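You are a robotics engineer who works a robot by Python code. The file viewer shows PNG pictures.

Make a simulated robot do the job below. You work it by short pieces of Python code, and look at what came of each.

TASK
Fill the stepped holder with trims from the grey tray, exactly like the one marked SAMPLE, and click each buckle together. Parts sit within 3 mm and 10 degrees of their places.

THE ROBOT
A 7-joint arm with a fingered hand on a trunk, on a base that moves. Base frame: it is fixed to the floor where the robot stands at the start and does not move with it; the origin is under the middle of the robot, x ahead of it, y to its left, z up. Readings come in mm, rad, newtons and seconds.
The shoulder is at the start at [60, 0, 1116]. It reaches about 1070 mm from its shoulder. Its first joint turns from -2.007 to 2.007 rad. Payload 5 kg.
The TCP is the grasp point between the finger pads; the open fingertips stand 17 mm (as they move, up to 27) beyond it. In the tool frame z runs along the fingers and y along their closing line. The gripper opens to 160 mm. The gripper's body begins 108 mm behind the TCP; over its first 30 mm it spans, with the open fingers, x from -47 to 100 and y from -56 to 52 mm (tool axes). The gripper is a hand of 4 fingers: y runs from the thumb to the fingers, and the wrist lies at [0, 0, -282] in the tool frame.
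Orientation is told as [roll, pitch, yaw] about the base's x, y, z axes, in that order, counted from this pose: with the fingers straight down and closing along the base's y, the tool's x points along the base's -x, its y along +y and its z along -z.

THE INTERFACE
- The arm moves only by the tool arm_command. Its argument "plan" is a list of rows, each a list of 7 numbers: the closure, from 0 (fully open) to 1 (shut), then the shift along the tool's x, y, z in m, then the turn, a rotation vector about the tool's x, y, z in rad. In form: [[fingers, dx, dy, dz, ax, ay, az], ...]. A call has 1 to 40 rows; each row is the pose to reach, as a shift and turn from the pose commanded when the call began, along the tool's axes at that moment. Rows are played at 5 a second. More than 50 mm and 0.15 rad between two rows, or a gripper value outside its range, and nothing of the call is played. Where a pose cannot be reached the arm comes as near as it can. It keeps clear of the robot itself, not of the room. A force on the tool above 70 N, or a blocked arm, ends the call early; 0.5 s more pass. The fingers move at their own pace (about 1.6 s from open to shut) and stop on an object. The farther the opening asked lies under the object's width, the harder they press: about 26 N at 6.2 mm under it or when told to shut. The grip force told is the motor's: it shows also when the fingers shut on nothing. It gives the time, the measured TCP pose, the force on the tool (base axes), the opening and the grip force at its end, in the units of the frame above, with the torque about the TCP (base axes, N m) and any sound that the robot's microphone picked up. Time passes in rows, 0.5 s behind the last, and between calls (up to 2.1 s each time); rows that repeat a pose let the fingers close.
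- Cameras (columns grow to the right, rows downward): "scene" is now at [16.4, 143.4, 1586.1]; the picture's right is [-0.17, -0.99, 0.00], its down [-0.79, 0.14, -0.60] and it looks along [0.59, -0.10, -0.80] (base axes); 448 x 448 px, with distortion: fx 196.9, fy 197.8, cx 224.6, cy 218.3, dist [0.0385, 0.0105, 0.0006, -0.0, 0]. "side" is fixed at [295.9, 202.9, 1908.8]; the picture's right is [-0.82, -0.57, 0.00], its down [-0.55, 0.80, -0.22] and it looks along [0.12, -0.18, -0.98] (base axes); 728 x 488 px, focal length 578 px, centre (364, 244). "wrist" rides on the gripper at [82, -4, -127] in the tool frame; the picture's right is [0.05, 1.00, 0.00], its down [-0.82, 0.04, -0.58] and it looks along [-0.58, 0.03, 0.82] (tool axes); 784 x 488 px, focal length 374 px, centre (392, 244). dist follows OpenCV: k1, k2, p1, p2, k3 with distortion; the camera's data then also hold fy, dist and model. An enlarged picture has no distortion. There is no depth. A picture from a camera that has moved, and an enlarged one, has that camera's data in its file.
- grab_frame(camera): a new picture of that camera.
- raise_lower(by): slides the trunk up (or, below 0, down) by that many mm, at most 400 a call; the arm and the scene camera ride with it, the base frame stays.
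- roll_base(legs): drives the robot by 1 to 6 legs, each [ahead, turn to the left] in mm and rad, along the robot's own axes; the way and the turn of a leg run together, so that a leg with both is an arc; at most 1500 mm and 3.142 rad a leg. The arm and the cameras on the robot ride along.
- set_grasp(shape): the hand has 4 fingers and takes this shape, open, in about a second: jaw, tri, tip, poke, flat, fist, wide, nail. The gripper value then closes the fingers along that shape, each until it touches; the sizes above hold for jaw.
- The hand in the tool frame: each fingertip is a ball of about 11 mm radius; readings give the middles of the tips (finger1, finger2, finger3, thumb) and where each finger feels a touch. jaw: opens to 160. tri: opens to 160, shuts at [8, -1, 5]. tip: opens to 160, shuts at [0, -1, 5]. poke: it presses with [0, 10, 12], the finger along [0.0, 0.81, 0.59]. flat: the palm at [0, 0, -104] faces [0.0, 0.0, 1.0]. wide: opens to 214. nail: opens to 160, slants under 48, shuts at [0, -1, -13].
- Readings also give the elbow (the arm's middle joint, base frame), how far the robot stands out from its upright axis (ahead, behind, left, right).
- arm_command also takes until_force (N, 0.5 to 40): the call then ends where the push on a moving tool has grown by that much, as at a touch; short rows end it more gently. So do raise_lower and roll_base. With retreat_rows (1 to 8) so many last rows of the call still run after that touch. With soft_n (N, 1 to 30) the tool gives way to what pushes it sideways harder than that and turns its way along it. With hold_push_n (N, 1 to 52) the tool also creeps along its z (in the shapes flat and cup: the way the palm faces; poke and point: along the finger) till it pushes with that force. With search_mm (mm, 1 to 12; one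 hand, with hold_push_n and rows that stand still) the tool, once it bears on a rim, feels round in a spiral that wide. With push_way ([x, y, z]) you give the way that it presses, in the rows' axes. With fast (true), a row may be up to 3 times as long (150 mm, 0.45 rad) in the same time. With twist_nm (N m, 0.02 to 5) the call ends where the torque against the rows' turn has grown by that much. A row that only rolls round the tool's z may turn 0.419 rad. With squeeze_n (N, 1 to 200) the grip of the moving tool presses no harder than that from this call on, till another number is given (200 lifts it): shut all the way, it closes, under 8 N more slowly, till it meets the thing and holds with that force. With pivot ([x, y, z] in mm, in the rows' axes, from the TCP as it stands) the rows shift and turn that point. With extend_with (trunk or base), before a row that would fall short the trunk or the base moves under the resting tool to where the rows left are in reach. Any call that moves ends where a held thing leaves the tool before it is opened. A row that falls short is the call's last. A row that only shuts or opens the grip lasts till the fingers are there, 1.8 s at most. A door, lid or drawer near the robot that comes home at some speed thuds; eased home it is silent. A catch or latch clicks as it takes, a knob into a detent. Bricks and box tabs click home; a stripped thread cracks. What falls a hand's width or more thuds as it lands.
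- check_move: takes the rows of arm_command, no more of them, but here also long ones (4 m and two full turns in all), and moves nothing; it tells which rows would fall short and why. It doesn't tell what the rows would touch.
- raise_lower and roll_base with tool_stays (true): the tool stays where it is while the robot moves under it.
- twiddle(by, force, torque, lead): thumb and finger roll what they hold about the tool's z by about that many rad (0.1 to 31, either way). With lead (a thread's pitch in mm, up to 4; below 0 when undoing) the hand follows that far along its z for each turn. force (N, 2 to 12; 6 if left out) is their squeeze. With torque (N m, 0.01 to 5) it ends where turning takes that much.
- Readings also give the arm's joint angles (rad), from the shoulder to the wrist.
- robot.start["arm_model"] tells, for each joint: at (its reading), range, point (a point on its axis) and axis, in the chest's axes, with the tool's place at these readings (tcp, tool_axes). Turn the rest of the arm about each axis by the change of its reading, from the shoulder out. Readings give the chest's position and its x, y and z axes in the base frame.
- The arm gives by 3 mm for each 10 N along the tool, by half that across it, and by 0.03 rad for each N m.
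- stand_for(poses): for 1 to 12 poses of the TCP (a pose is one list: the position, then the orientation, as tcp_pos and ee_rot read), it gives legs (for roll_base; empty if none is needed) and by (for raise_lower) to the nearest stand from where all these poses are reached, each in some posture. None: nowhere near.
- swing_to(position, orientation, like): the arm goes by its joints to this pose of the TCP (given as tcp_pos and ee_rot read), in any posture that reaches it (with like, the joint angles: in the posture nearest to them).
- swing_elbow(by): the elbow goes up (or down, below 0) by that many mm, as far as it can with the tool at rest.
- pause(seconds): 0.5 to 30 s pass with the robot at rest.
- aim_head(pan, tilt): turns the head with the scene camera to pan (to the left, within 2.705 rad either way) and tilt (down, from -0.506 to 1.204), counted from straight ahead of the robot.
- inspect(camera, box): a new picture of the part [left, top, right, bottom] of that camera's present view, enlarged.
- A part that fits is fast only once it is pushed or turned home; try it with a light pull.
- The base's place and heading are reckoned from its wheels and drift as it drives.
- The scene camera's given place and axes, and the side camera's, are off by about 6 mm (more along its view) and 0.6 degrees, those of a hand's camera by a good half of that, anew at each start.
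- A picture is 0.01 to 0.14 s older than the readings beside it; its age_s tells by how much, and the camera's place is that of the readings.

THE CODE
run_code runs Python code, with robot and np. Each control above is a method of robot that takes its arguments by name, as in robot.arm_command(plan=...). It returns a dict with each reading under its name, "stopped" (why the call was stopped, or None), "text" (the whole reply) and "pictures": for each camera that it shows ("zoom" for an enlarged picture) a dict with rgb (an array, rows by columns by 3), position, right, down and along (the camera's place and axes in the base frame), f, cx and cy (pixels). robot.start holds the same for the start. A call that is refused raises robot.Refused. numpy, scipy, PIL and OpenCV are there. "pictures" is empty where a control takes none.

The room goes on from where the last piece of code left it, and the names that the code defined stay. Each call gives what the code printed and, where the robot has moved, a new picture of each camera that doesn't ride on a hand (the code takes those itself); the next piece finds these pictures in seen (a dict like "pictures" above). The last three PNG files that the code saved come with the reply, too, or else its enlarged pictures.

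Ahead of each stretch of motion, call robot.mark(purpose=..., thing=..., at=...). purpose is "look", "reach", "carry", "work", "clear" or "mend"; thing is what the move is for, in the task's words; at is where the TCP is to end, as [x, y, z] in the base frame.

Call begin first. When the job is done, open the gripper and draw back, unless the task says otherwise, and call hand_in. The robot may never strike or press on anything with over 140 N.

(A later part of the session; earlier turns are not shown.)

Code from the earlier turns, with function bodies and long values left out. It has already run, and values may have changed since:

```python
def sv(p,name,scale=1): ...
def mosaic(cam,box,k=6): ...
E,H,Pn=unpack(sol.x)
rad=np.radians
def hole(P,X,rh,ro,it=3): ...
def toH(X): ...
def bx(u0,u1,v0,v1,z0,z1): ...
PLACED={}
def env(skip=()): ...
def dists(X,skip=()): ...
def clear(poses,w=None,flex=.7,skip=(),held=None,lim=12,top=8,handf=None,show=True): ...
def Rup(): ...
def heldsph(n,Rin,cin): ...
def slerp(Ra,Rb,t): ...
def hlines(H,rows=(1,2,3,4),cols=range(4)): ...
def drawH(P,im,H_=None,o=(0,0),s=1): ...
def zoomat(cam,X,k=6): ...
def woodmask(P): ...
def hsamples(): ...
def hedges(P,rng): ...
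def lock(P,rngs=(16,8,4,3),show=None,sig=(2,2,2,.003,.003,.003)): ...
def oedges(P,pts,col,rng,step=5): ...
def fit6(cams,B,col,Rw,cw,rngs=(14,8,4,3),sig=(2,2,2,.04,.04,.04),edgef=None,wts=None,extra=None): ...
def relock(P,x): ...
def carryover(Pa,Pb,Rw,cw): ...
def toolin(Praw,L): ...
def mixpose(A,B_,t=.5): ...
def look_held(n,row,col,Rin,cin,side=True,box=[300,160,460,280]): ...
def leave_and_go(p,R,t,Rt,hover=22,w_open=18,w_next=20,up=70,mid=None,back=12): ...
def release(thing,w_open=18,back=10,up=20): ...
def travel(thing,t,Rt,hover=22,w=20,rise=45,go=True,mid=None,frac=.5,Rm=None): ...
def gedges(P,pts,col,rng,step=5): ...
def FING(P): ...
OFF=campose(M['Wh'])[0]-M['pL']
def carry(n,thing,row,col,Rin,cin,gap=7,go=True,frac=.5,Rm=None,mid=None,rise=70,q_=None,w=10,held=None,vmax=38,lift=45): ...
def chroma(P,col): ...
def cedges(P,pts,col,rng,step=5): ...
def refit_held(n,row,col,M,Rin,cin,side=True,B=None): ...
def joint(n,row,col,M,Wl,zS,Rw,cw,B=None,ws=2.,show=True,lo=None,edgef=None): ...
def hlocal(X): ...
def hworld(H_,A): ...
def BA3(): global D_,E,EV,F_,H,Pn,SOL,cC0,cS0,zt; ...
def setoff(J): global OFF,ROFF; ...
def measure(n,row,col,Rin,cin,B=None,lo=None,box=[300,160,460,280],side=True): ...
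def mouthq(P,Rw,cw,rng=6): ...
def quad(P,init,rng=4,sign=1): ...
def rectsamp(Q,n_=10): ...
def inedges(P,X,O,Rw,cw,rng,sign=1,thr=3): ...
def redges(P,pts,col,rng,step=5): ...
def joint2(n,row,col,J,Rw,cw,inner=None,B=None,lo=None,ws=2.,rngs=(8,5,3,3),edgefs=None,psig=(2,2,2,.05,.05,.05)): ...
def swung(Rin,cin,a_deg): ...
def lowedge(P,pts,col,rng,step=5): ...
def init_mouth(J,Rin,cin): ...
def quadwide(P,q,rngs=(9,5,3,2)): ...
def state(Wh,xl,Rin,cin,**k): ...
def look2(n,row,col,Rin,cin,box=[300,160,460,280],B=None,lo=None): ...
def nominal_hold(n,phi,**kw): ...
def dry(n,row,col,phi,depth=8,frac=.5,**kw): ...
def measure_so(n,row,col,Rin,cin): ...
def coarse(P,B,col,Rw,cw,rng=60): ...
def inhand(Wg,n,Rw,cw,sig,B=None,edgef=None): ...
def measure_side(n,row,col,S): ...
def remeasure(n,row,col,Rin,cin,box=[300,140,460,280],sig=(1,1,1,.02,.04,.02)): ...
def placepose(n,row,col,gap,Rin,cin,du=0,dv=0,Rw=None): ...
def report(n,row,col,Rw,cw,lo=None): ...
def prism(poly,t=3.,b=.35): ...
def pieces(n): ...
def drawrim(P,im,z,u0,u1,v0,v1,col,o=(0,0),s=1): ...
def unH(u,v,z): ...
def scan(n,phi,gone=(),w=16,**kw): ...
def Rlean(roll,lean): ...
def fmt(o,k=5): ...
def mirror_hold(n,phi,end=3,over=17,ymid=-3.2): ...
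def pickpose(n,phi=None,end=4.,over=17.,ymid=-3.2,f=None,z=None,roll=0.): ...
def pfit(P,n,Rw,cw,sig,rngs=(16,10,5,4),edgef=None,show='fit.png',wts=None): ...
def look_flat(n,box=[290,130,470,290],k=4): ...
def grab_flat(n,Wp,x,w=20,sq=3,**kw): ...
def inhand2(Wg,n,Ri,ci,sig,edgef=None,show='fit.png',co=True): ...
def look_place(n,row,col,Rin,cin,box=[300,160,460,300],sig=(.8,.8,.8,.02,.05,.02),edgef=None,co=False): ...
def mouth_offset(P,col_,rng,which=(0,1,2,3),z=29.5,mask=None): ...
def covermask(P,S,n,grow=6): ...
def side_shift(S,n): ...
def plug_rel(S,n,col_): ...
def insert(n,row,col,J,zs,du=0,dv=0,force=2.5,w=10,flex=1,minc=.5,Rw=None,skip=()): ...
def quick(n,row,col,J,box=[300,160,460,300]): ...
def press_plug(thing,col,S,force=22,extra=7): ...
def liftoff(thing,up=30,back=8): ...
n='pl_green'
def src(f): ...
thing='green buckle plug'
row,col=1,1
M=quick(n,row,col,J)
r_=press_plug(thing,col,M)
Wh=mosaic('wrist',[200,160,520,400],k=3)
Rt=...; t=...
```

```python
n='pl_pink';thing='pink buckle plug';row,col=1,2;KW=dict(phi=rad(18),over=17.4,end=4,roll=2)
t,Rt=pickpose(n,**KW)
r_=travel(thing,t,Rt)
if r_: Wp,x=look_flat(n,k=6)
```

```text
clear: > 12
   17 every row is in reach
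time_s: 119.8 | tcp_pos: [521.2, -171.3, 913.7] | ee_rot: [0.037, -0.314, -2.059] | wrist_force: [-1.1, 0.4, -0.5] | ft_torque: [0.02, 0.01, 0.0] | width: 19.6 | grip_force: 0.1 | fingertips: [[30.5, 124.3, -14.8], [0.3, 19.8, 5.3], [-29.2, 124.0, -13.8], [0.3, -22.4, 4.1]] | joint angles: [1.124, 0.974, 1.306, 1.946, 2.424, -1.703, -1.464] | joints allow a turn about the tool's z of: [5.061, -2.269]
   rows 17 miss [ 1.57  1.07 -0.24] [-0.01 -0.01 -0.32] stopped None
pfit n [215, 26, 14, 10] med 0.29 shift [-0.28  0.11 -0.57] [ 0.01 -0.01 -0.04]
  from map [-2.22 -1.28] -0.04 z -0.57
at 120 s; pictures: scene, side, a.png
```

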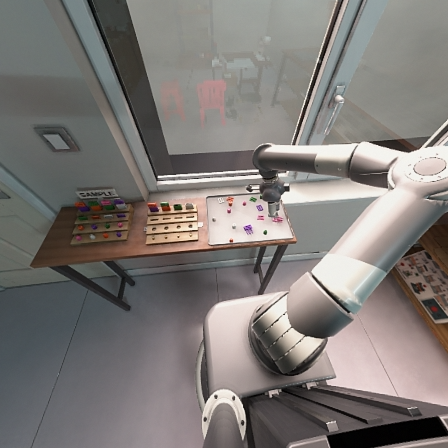

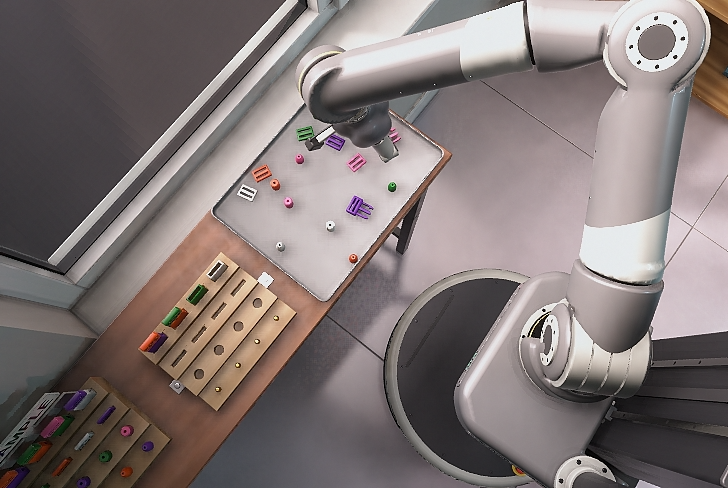

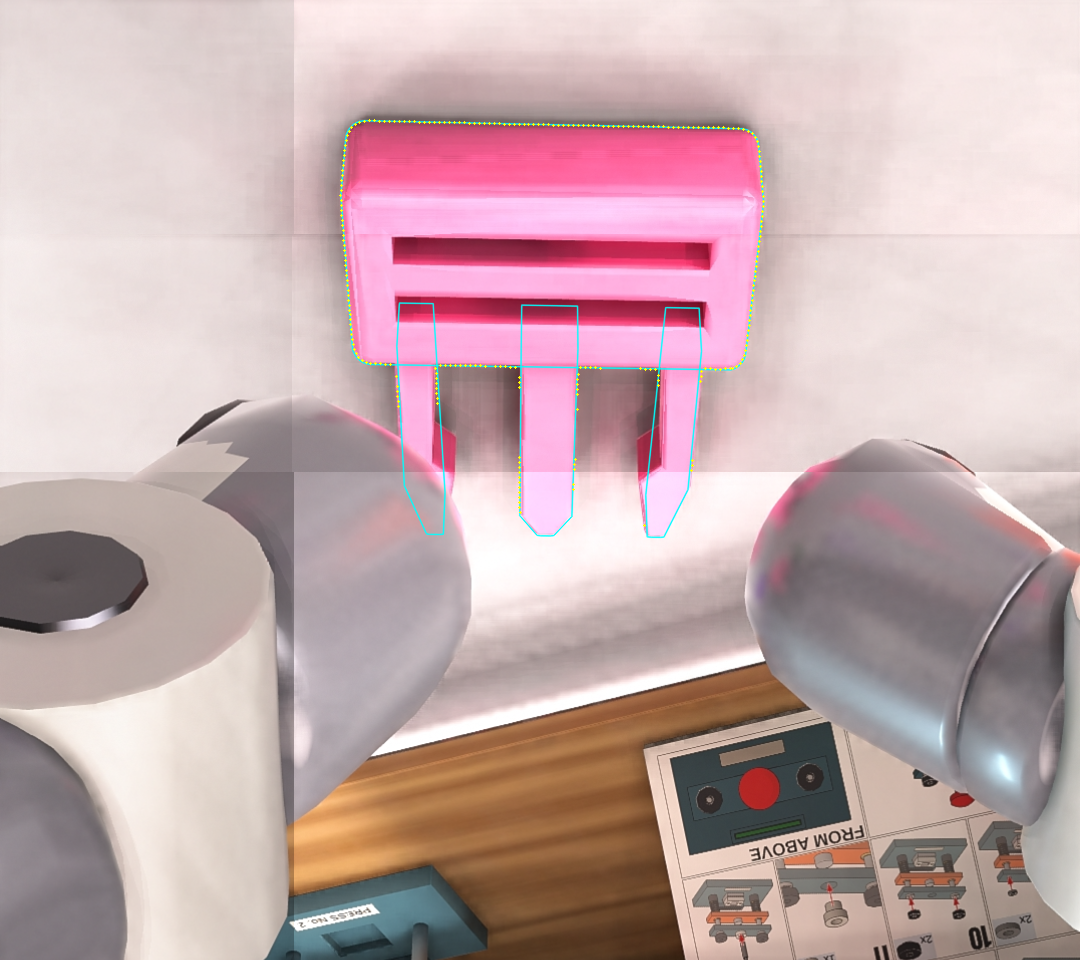

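```python
Rin,cin,Wg,ok=grab_flat(n,Wp,x,**KW)
if ok:
    r_=carry(n,thing,row,col,Rin,cin,gap=6)
    if r_: J=look_place(n,row,col,Rin,cin);plug_rel(J,n,col)
```

```text
time_s: 122.1 | tcp_pos: [518.8, -172.7, 891.0] | ee_rot: [0.039, -0.315, -2.05] | wrist_force: [0.7, 0.4, 0.9] | mean force: [-0.09, -0.01, 0.44] | ft_torque: [0.01, -0.01, 0.0] | width: 9.4 | grip_force: 3.1 | fingertips: [[29.7, 119.4, -10.8], [0.9, 14.8, 5.4], [-29.7, 117.4, -9.3], [-0.1, -18.1, 5.1]] | touch: [-, [4.1, 13.7, 18.0], -, [4.7, -20.9, 19.4]] | joint angles: [1.117, 1.004, 1.276, 1.963, 2.368, -1.672, -1.457] | joints allow a turn about the tool's z of: [5.061, -2.269]
   rows 7 miss [ 1.39  0.95 -0.38] [-0.11 -0.08  0.27] stopped None
  coarse [-8 -8] pfit n [142, 51, 14] med 0.3 shift [-0.21 -0.15 -0.18] [-1.74 -0.32  0.43]
  in hand off plan (a,w,n) [ 0.14  0.47 -0.68] [-1.74 -0.32  0.43]
  held
  clear: > 12
   20 every row is in reach
time_s: 126.6 | tcp_pos: [588.4, 255.9, 978.3] | ee_rot: [-0.017, 1.245, 3.059] | wrist_force: [-0.4, 1.2, -0.9] | ft_torque: [0.05, 0.01, 0.01] | width: 10.2 | grip_force: 2.4 | fingertips: [[30.5, 113.1, -5.9], [0.9, 14.8, 5.4], [-29.8, 111.0, -4.5], [-0.1, -18.1, 5.1]] | touch: [-, [2.2, 12.8, 17.7], -, [2.3, -20.9, 19.4]] | joint angles: [0.075, 0.833, 0.976, 2.33, 1.398, -1.874, 1.525] | joints allow a turn about the tool's z of: [1.571, -4.538]
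   rows 20 miss [ 1.66  1.14 -2.33] [-0.09  0.34 -0.  ] stopped None
lock n 118 med 0.31 [ 1.62  1.   -0.11] [ 0. -0. -0.]
pfit n [144, 40, 13] med 0.26 shift [ 0.01 -0.03 -0.65] [-1.33 -4.1   0.05]
foot off slot (u,v,z) [3.94 1.31 3.83] tilt about u,v,z [-0.25 -3.94 -1.33]
mouth wrist {'back': (-1.25, 250, 10), 'front': (-1.45, 103, 26), 'right': (0.4, 182, 5)} 
mouth side {'back': (-0.35, 118, 11), 'front': (-0.55, 34, 13)} 
plug side shift [ 0.45 -0.08]
at 127 s; pictures: scene, side, lock.png, fit.png, side.png
```

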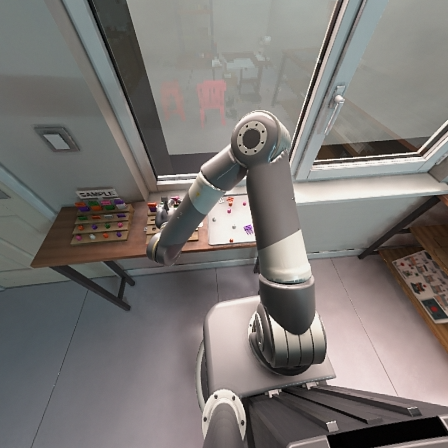

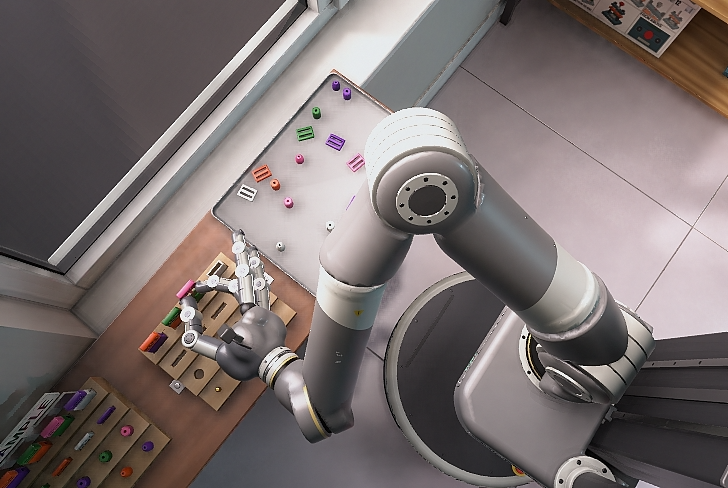

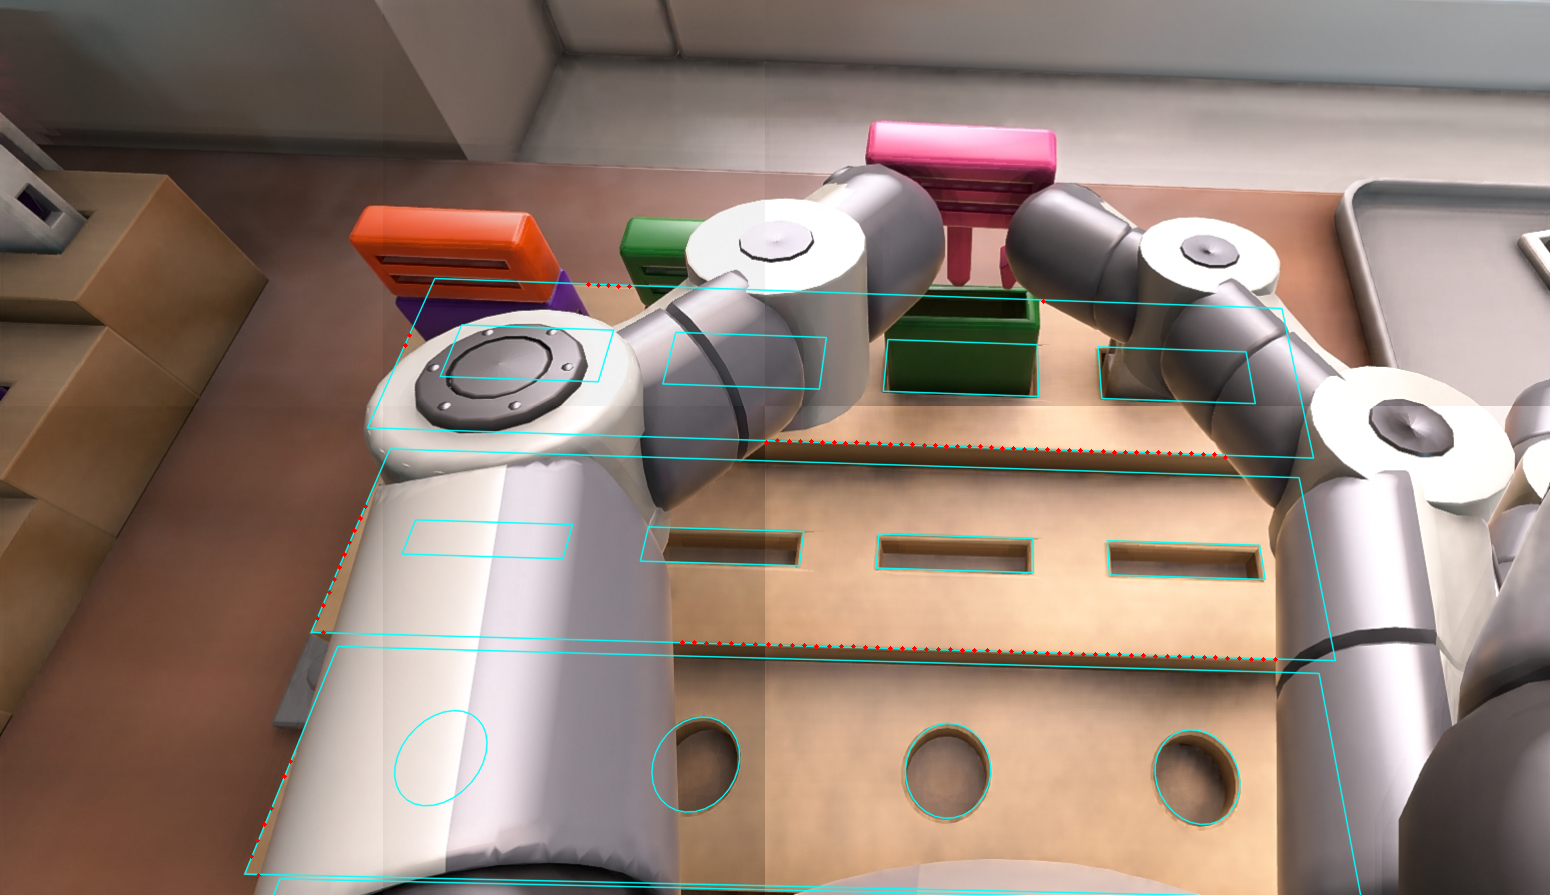

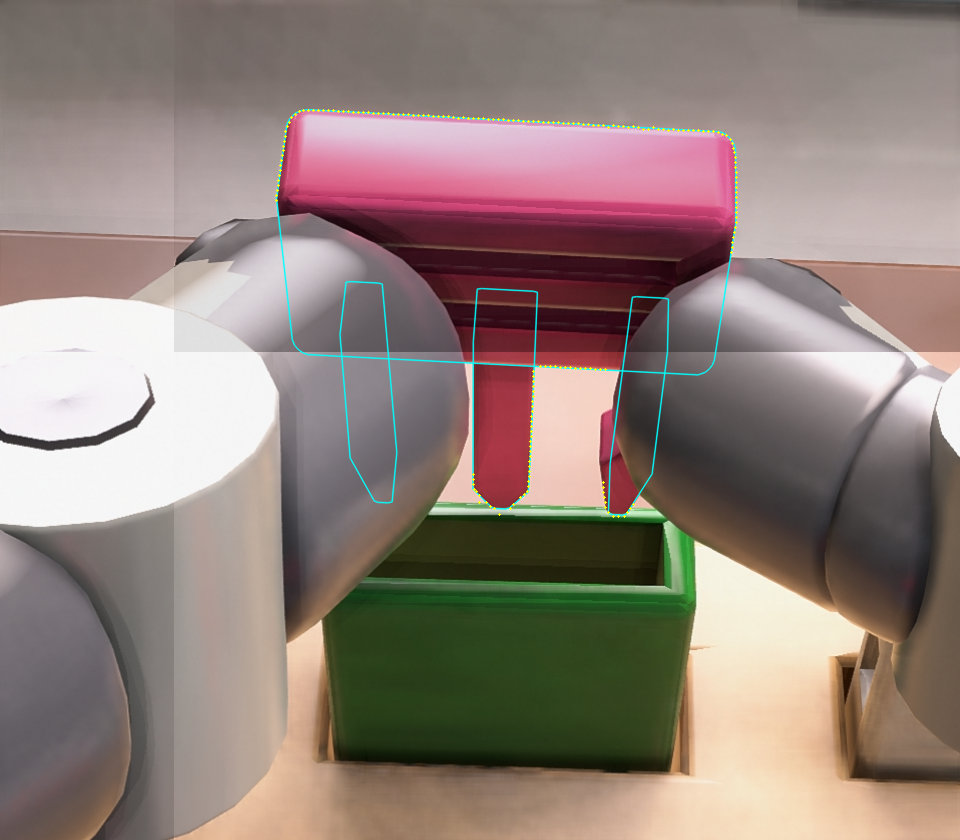

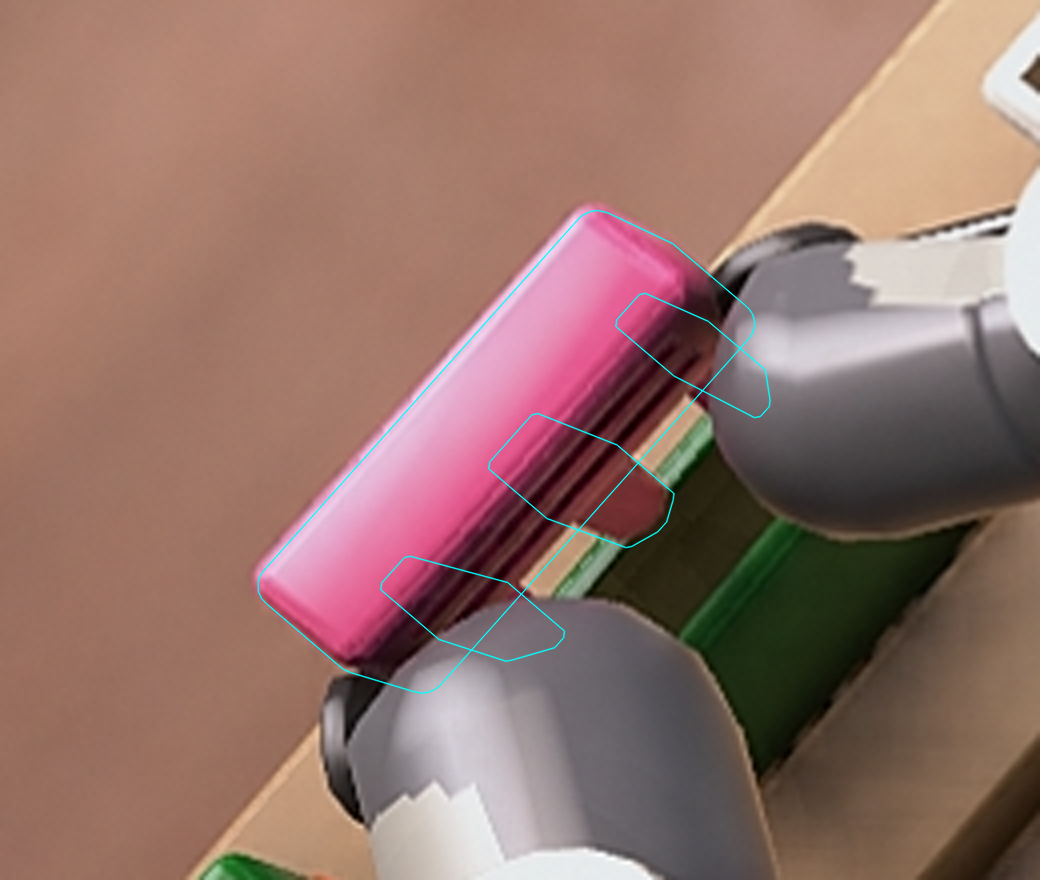

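```python
robot.mark(purpose='carry',thing=thing,at=list(map(float,J['pL']+OFF-[0,0,24])))
r_=insert(n,row,col,J,[3.5,2.6,1.8],du=0.,dv=.9,skip=('so_green',))
J=look_place(n,row,col,J['Rin'],J['cin']);plug_rel(J,n,col)
```

```text
clear: > 12
time_s: 127.6 | tcp_pos: [588.4, 255.7, 978.3] | ee_rot: [-0.032, 1.179, 3.069] | wrist_force: [0.2, 0.3, 0.5] | ft_torque: [-0.01, -0.04, -0.01] | width: 10.2 | grip_force: 2.9 | fingertips: [[30.5, 113.1, -5.9], [0.9, 14.8, 5.4], [-29.8, 111.0, -4.5], [-0.1, -18.1, 5.1]] | touch: [-, [3.2, 13.4, 18.3], -, [4.3, -20.6, 19.4]] | joint angles: [0.152, 0.822, 1.045, 2.337, 1.374, -1.766, 1.421] | joints allow a turn about the tool's z of: [1.571, -4.538]
   rows 3 miss [3.73 3.19 0.17] [ 0.2  -0.    0.04] stopped None
lock n 135 med 0.51 [ 0.2  -0.22  1.02] [ 0. -0. -0.]
pfit n [144, 42, 12] med 0.47 shift [-0.02 -0.01  0.05] [-0.24 -0.07 -0.02]
foot off slot (u,v,z) [1.81 2.8  0.84] tilt about u,v,z [ 0.19 -0.07 -0.34]
mouth wrist {'back': (-1.4, 209, 7), 'front': (-1.45, 2, 24)} 
mouth side {'back': (-0.3, 128, 10), 'front': (-0.55, 23, 13)} 
plug side shift [0.48 0.13]
at 128 s; pictures: scene, side, lock.png, fit.png, side.png
```

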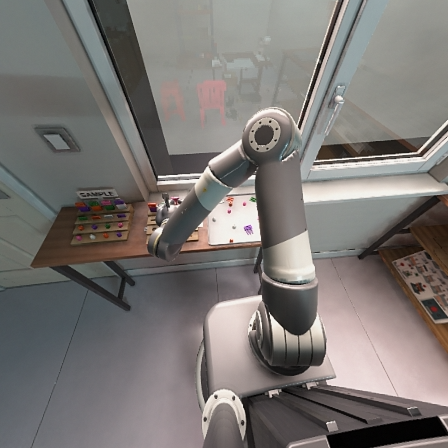

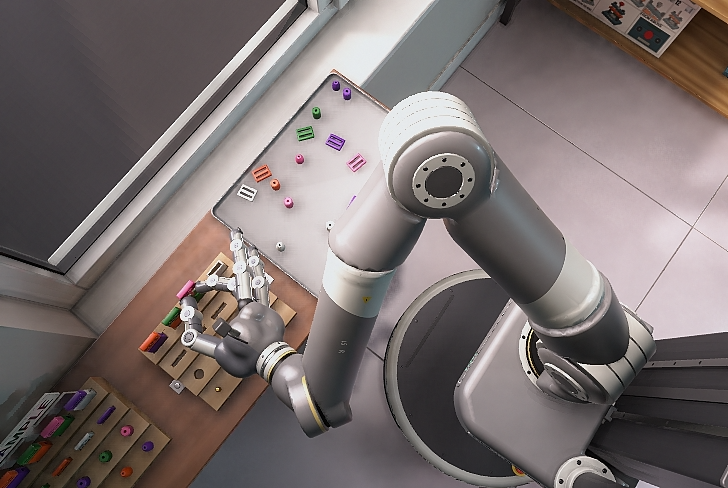

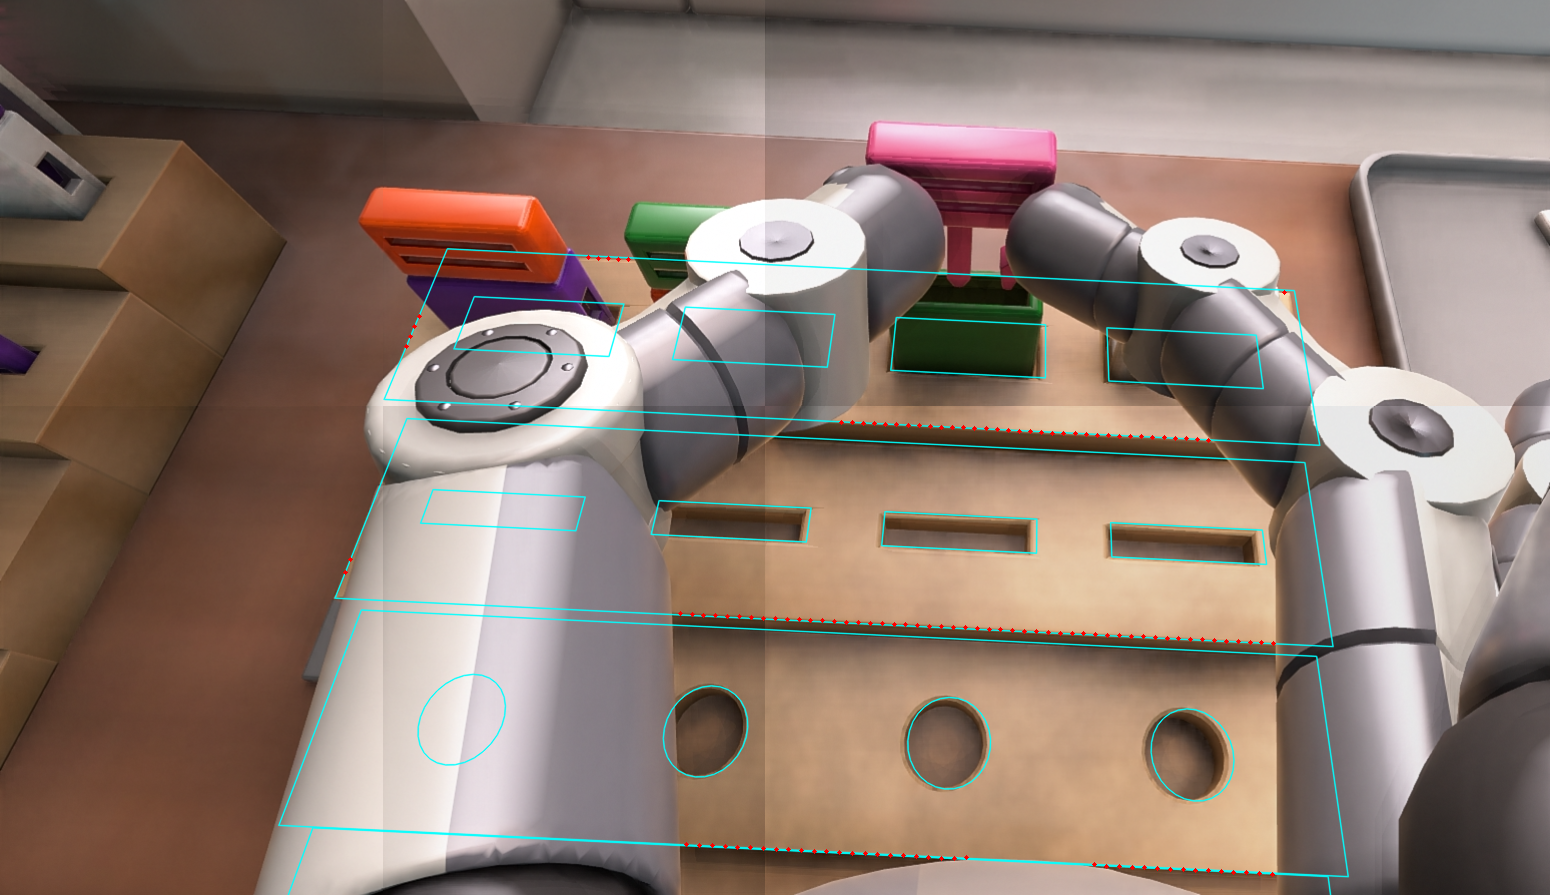

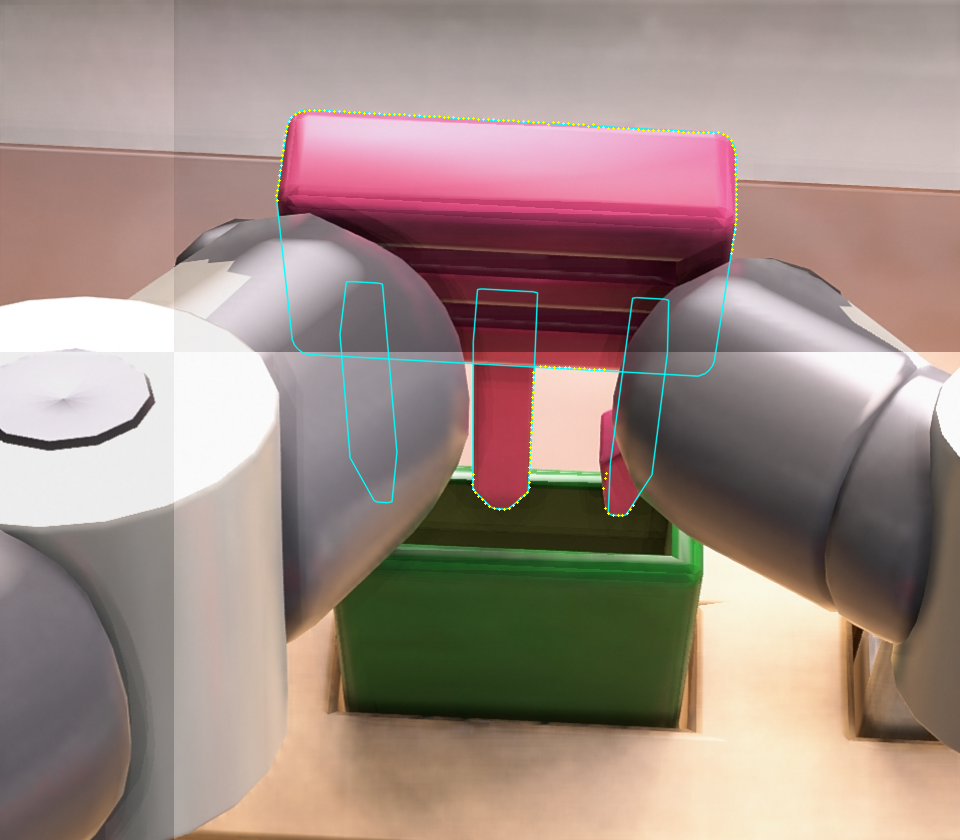

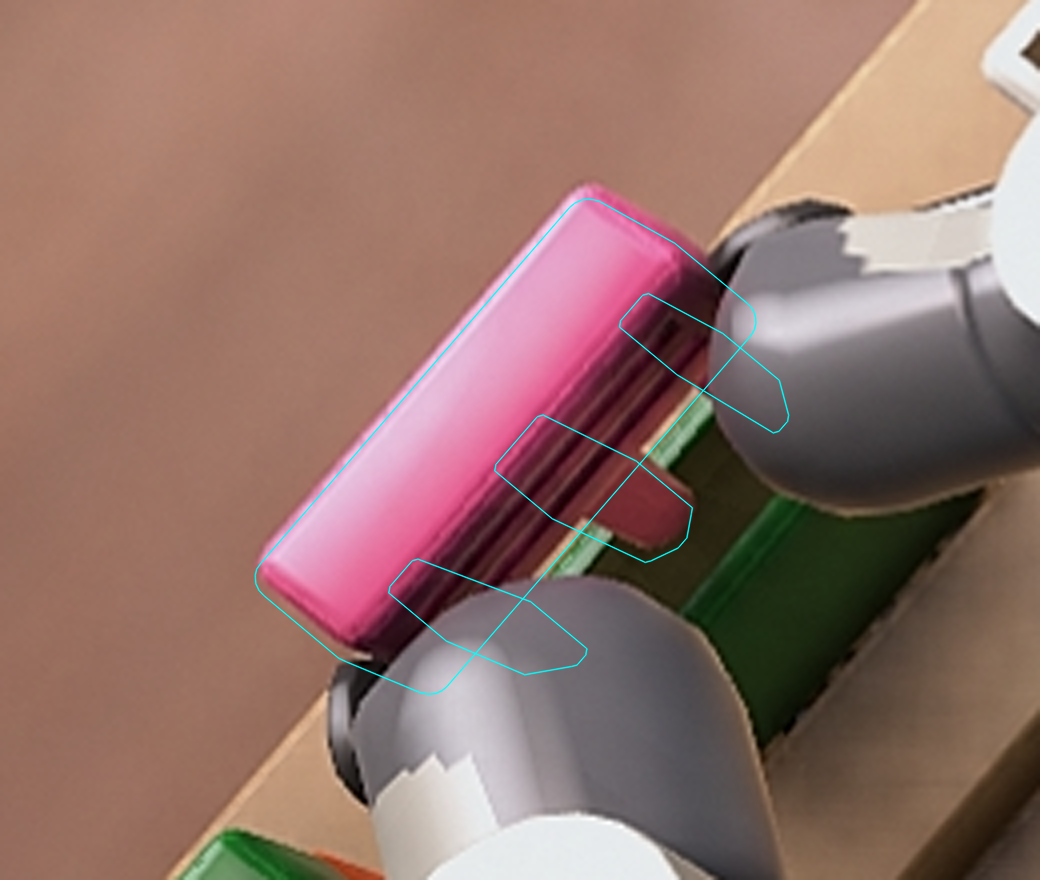

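```python
r_=insert(n,row,col,J,[1.1,1.0],du=0.,dv=1.9,skip=('so_green',))
M=quick(n,row,col,J);plug_rel(dict(M,zS=zoomat('side',M['cw'])),n,col)
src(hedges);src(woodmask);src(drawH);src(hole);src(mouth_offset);print(H)
```

```text
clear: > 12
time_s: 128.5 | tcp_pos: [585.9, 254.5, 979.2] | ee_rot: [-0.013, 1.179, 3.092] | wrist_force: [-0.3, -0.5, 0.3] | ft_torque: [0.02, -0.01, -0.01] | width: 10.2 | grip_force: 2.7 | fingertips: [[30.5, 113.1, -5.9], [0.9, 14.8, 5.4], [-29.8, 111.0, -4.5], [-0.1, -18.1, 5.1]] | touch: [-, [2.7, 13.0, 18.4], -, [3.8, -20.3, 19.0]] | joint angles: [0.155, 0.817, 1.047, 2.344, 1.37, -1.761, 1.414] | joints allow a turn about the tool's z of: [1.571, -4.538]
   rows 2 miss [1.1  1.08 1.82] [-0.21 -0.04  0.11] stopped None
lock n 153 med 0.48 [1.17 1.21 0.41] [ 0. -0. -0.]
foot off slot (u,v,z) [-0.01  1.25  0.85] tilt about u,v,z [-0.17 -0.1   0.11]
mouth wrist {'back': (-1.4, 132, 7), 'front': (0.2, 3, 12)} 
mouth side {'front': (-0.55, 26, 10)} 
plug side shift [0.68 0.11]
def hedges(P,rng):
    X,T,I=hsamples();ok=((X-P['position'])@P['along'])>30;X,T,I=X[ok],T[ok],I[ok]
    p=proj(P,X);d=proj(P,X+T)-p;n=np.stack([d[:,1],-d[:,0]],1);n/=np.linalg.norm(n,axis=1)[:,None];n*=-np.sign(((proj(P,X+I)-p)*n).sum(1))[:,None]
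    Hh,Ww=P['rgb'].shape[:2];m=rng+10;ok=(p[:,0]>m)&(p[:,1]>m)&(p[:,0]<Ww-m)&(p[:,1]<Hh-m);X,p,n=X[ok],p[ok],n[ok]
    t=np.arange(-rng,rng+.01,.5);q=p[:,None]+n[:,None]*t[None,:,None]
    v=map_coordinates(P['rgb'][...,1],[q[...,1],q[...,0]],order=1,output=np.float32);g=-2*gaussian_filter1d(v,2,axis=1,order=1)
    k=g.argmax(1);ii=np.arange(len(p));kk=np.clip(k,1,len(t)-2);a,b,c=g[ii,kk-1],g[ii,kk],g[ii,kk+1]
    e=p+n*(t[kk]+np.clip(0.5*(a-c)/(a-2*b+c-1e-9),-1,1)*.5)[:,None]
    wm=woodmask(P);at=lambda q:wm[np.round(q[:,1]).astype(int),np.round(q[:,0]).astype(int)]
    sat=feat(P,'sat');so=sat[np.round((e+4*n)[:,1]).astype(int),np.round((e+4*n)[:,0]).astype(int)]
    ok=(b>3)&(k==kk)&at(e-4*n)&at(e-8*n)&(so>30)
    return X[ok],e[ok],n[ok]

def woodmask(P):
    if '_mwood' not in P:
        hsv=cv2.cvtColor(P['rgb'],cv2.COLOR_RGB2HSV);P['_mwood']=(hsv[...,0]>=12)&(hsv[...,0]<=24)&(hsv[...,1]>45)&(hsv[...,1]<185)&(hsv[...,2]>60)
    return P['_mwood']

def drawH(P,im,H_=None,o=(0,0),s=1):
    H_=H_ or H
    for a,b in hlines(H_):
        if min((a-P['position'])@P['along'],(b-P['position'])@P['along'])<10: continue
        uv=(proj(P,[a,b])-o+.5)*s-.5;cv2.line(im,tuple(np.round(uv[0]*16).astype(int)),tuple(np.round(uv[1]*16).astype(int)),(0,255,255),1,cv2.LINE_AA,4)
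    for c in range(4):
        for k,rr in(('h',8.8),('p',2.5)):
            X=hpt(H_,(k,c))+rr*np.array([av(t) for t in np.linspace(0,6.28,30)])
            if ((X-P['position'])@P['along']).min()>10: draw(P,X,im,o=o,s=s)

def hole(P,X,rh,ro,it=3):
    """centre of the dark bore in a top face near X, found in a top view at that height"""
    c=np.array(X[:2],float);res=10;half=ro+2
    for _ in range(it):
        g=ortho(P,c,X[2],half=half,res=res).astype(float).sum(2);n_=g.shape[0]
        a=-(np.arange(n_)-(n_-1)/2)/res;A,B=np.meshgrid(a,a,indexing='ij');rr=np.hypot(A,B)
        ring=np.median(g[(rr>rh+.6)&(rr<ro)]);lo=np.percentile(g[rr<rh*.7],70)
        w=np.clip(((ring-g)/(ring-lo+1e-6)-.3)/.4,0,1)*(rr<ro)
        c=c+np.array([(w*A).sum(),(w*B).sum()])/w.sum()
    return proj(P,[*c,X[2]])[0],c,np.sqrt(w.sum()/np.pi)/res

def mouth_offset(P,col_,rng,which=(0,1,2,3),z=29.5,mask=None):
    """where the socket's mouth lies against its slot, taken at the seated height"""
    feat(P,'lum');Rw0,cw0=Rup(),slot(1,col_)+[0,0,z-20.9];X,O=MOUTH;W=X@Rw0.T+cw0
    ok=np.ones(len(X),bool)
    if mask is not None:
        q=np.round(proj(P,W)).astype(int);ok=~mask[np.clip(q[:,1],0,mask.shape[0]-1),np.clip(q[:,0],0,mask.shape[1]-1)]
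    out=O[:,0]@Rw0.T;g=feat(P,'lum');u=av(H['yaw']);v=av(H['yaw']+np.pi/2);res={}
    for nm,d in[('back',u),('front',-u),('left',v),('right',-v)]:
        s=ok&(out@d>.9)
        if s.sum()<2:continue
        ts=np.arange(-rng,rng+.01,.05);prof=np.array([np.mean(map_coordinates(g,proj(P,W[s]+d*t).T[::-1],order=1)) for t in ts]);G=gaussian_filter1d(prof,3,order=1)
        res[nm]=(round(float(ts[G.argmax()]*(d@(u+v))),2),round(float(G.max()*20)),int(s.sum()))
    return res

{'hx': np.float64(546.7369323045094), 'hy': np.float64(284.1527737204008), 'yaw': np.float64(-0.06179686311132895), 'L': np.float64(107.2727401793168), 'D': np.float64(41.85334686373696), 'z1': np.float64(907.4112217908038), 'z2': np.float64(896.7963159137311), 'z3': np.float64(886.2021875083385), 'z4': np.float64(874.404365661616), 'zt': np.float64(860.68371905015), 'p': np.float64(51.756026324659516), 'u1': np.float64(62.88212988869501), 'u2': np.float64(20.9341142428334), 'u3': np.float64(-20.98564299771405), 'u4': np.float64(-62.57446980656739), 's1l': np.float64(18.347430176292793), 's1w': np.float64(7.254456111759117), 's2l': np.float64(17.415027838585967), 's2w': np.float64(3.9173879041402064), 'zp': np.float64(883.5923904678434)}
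at 129 s; pictures: scene, side, a.png
```

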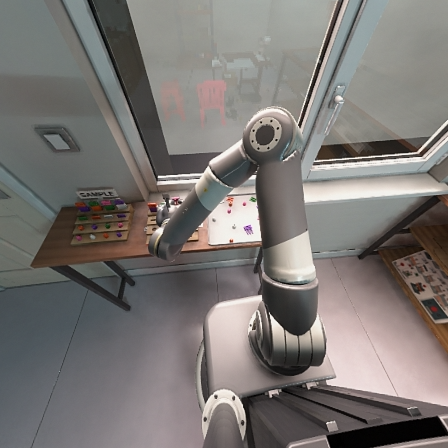

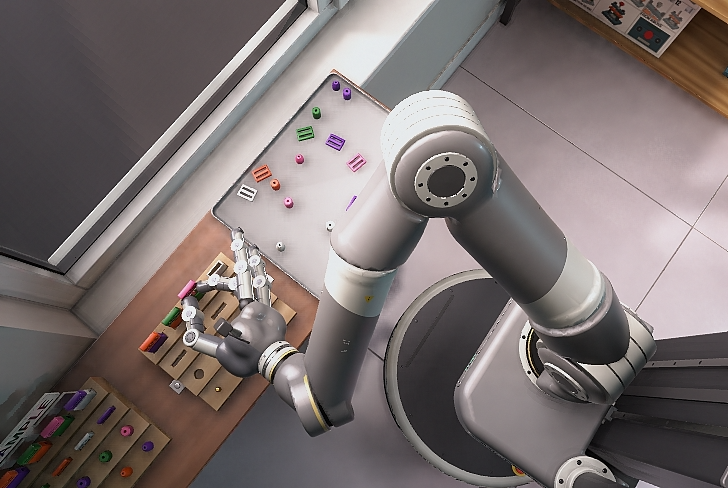

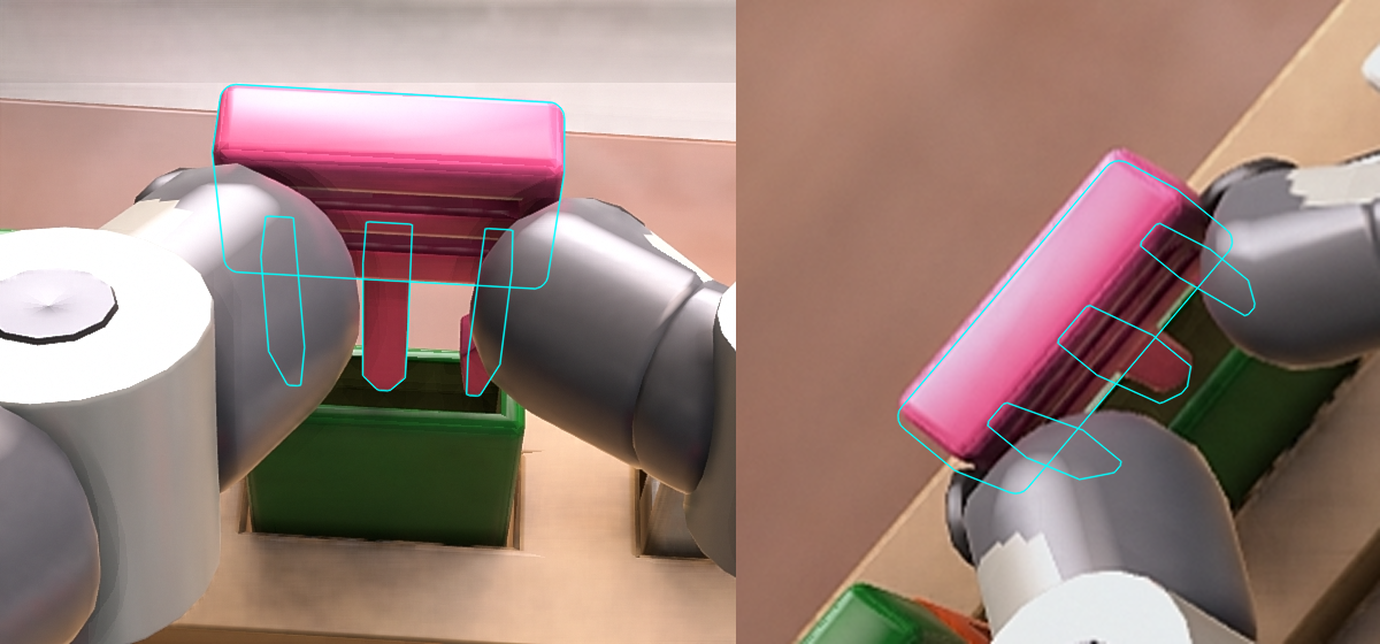

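```python
r_=insert(n,row,col,M,[-.3,-2,-3.8],du=-.45,dv=1.2,skip=('so_green',))
M=quick(n,row,col,J)
```

```text
clear: > 12
time_s: 129.4 | tcp_pos: [586.0, 254.9, 974.5] | ee_rot: [-0.013, 1.179, 3.092] | wrist_force: [0.3, -1.9, 0.0] | ft_torque: [0.0, -0.02, 0.0] | width: 10.2 | grip_force: 2.8 | fingertips: [[30.5, 113.1, -5.9], [0.9, 14.8, 5.4], [-29.8, 111.0, -4.5], [-0.1, -18.1, 5.1]] | touch: [-, [3.3, 13.2, 18.3], -, [3.4, -21.0, 18.5]] | joint angles: [0.147, 0.826, 1.035, 2.344, 1.365, -1.77, 1.426] | joints allow a turn about the tool's z of: [1.571, -4.538]
   rows 3 miss [1.69 2.15 1.92] [-0.21 -0.04  0.11] stopped None
lock n 164 med 0.51 [1.33 0.84 0.39] [ 0. -0. -0.]
foot off slot (u,v,z) [-0.56  1.12 -3.59] tilt about u,v,z [-0.13  0.06  0.12]
at 129 s; pictures: scene, side, a.png
```

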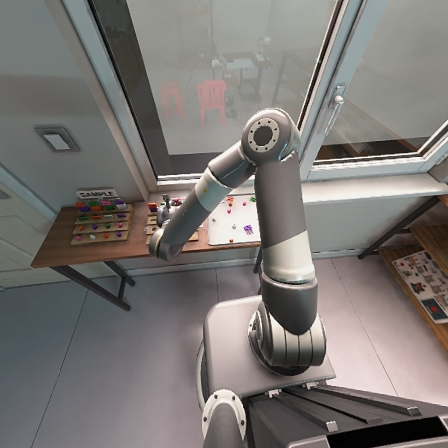

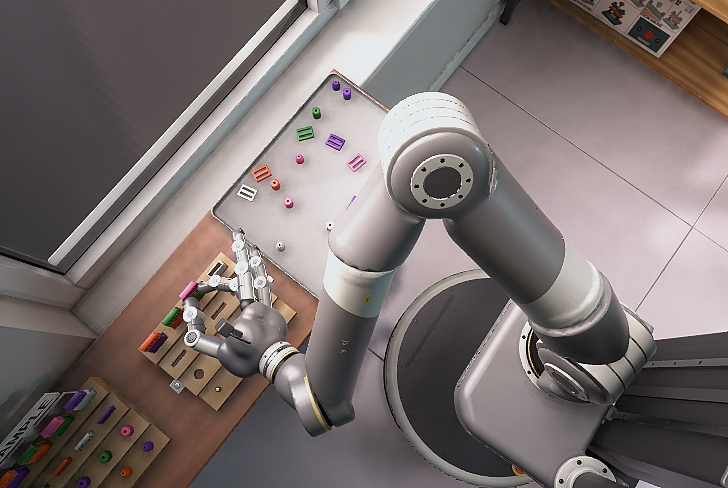

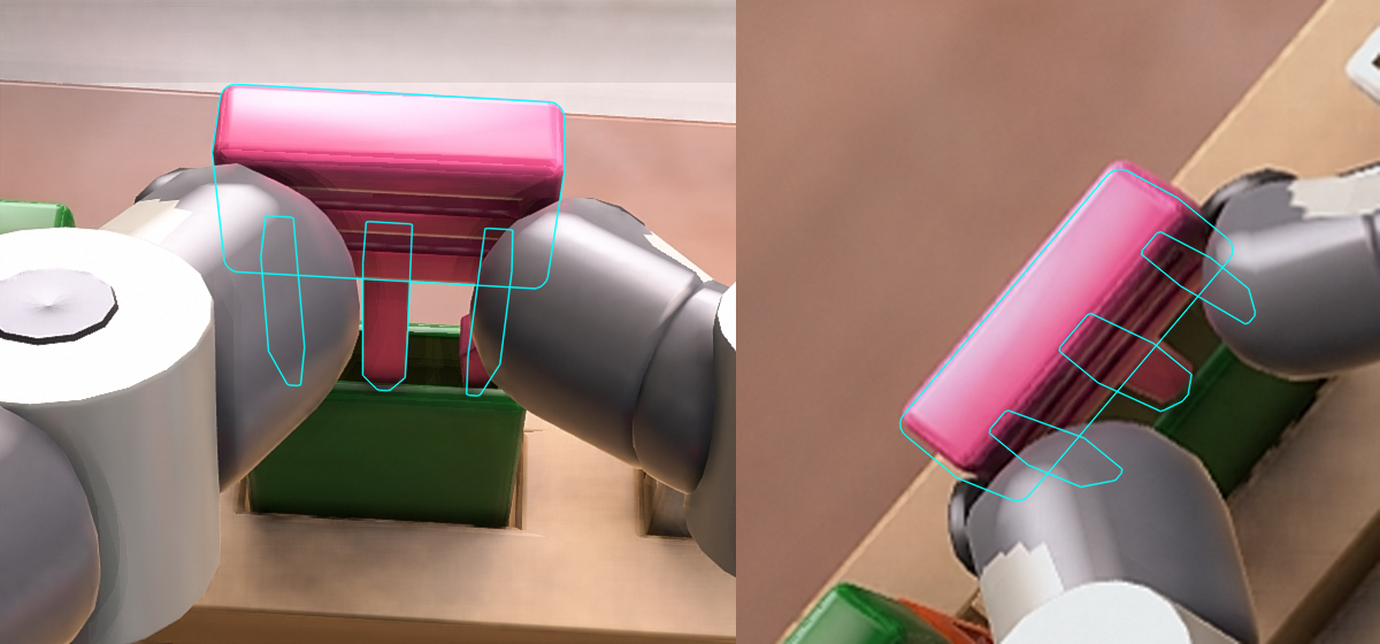

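```python
r_=insert(n,row,col,M,[-6,-9,-13,-17,-19.5,-21],du=-.5,dv=1.1,skip=('so_green',))
M=quick(n,row,col,J);setoff(M)
print((M['RL']@np.array([[0,0,1.],[0,1,0]]).T).T)
```

```text
clear: > 12
time_s: 131.0 | tcp_pos: [586.1, 254.2, 957.1] | ee_rot: [-0.037, 1.181, 3.071] | wrist_force: [0.1, -0.1, -0.4] | ft_torque: [-0.02, -0.03, 0.02] | width: 10.2 | grip_force: 3.1 | fingertips: [[30.5, 113.1, -5.9], [0.9, 14.8, 5.4], [-29.8, 111.0, -4.5], [-0.1, -18.1, 5.1]] | touch: [-, [3.0, 13.1, 17.8], -, [3.7, -21.2, 19.0]] | joint angles: [0.119, 0.864, 0.99, 2.339, 1.337, -1.794, 1.471] | joints allow a turn about the tool's z of: [1.571, -4.538]
   rows 6 miss [1.85 1.55 1.72] [ 0.31 -0.19  0.18] stopped None
lock n 163 med 0.54 [0.99 0.84 0.58] [0. 0. 0.]
foot off slot (u,v,z) [  0.72   1.42 -21.27] tilt about u,v,z [ 0.39 -0.14  0.18]
OFF [0.42 1.01 0.9 ] [-0.  0.  0.]
[[ 0.924 -0.028 -0.38 ]
 [-0.036 -0.999 -0.015]]
at 131 s; pictures: scene, side, a.png
```

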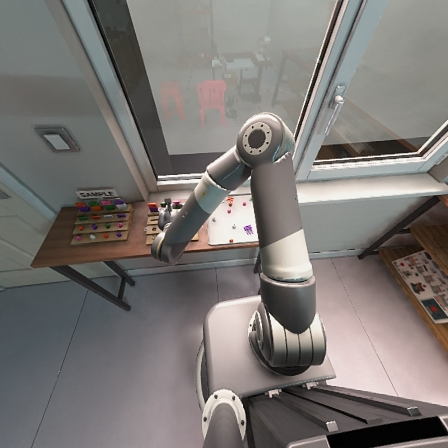

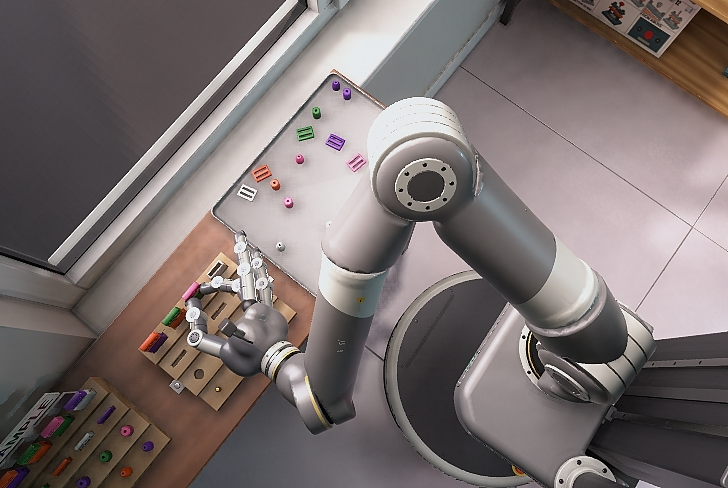

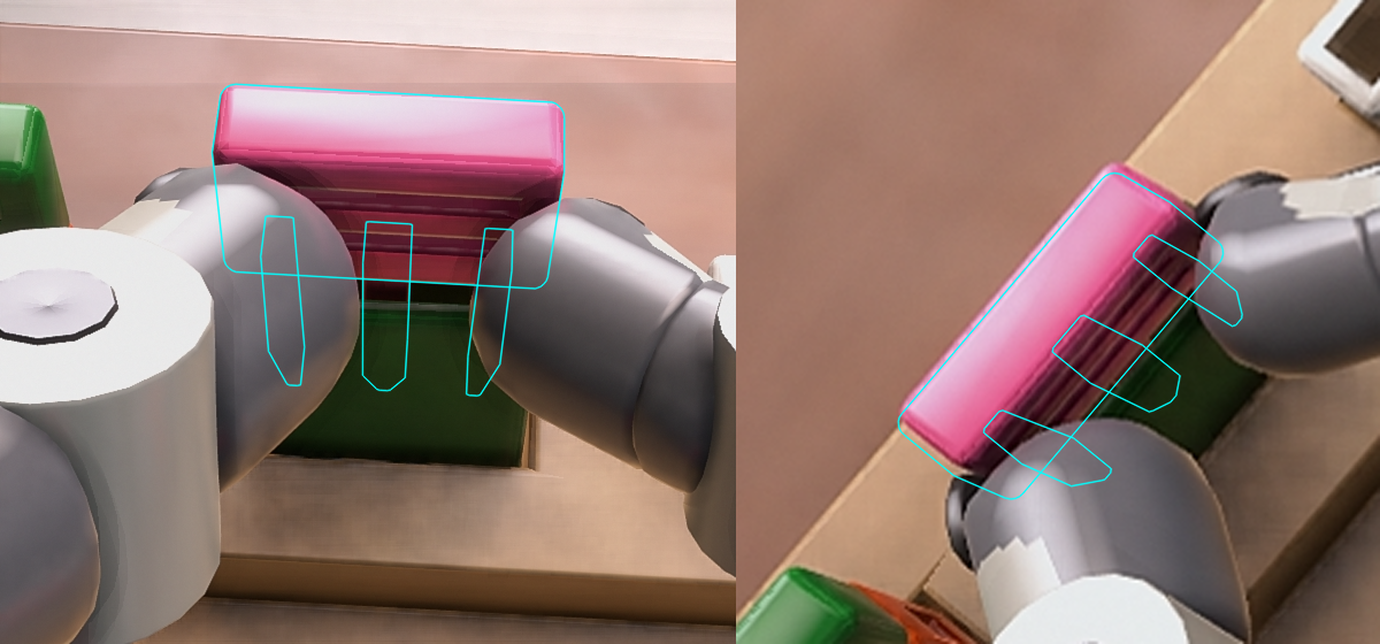

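```python
r_=press_plug(thing,col,M);print(r_.get('heard'))
if r_.get('heard'):
    PLACED[n]=(1,2);liftoff(thing)
Wh=mosaic('wrist',[200,160,520,400],k=3);sv(Wh['rgb'],'a.png')
dry('pl_purple',1,3,rad(20),depth=21,over=17.4,end=5)
```

```text
rows 6 miss [1.43 1.64 0.95] [-0.07 -0.02 -0.12] stopped None
time_s: 135.0 | tcp_pos: [593.7, 252.9, 968.7] | ee_rot: [-0.046, 1.187, 3.063] | wrist_force: [0.4, 0.8, 9.8] | ft_torque: [0.12, -0.14, -0.01] | width: 0.0 | grip_force: 2.7 | fingertips: [[29.8, 111.5, -4.3], [-0.1, 9.5, 6.3], [-30.1, 112.5, -4.6], [-0.2, -11.1, 3.5]] | touch: [-, -, -, [-6.5, -10.1, 16.0]] | joint angles: [0.145, 0.843, 1.012, 2.33, 1.326, -1.765, 1.435] | joints allow a turn about the tool's z of: [1.745, -4.538] | heard: snap
   rows 8 miss [0.43 0.84 6.35] [ 0.1  -0.38  0.02] stopped None
snap
   rows 3 miss [ 0.99 -1.9  -6.36] [-0.16  0.7   0.05] stopped None
pl_purple 20 every row is in reach
  clear: nails/trayfloor 6.9@0, idle+/trayfloor 9.3@0, nails/table 10.7@0, thumb/trayfloor 10.7@0
  clear: nails/so_white 2.1@0, thumb/so_white 6.0@0, finger/so_white 6.4@0, thumb/pl_pink 11.3@0
at 136 s; pictures: scene, side, a.png
```

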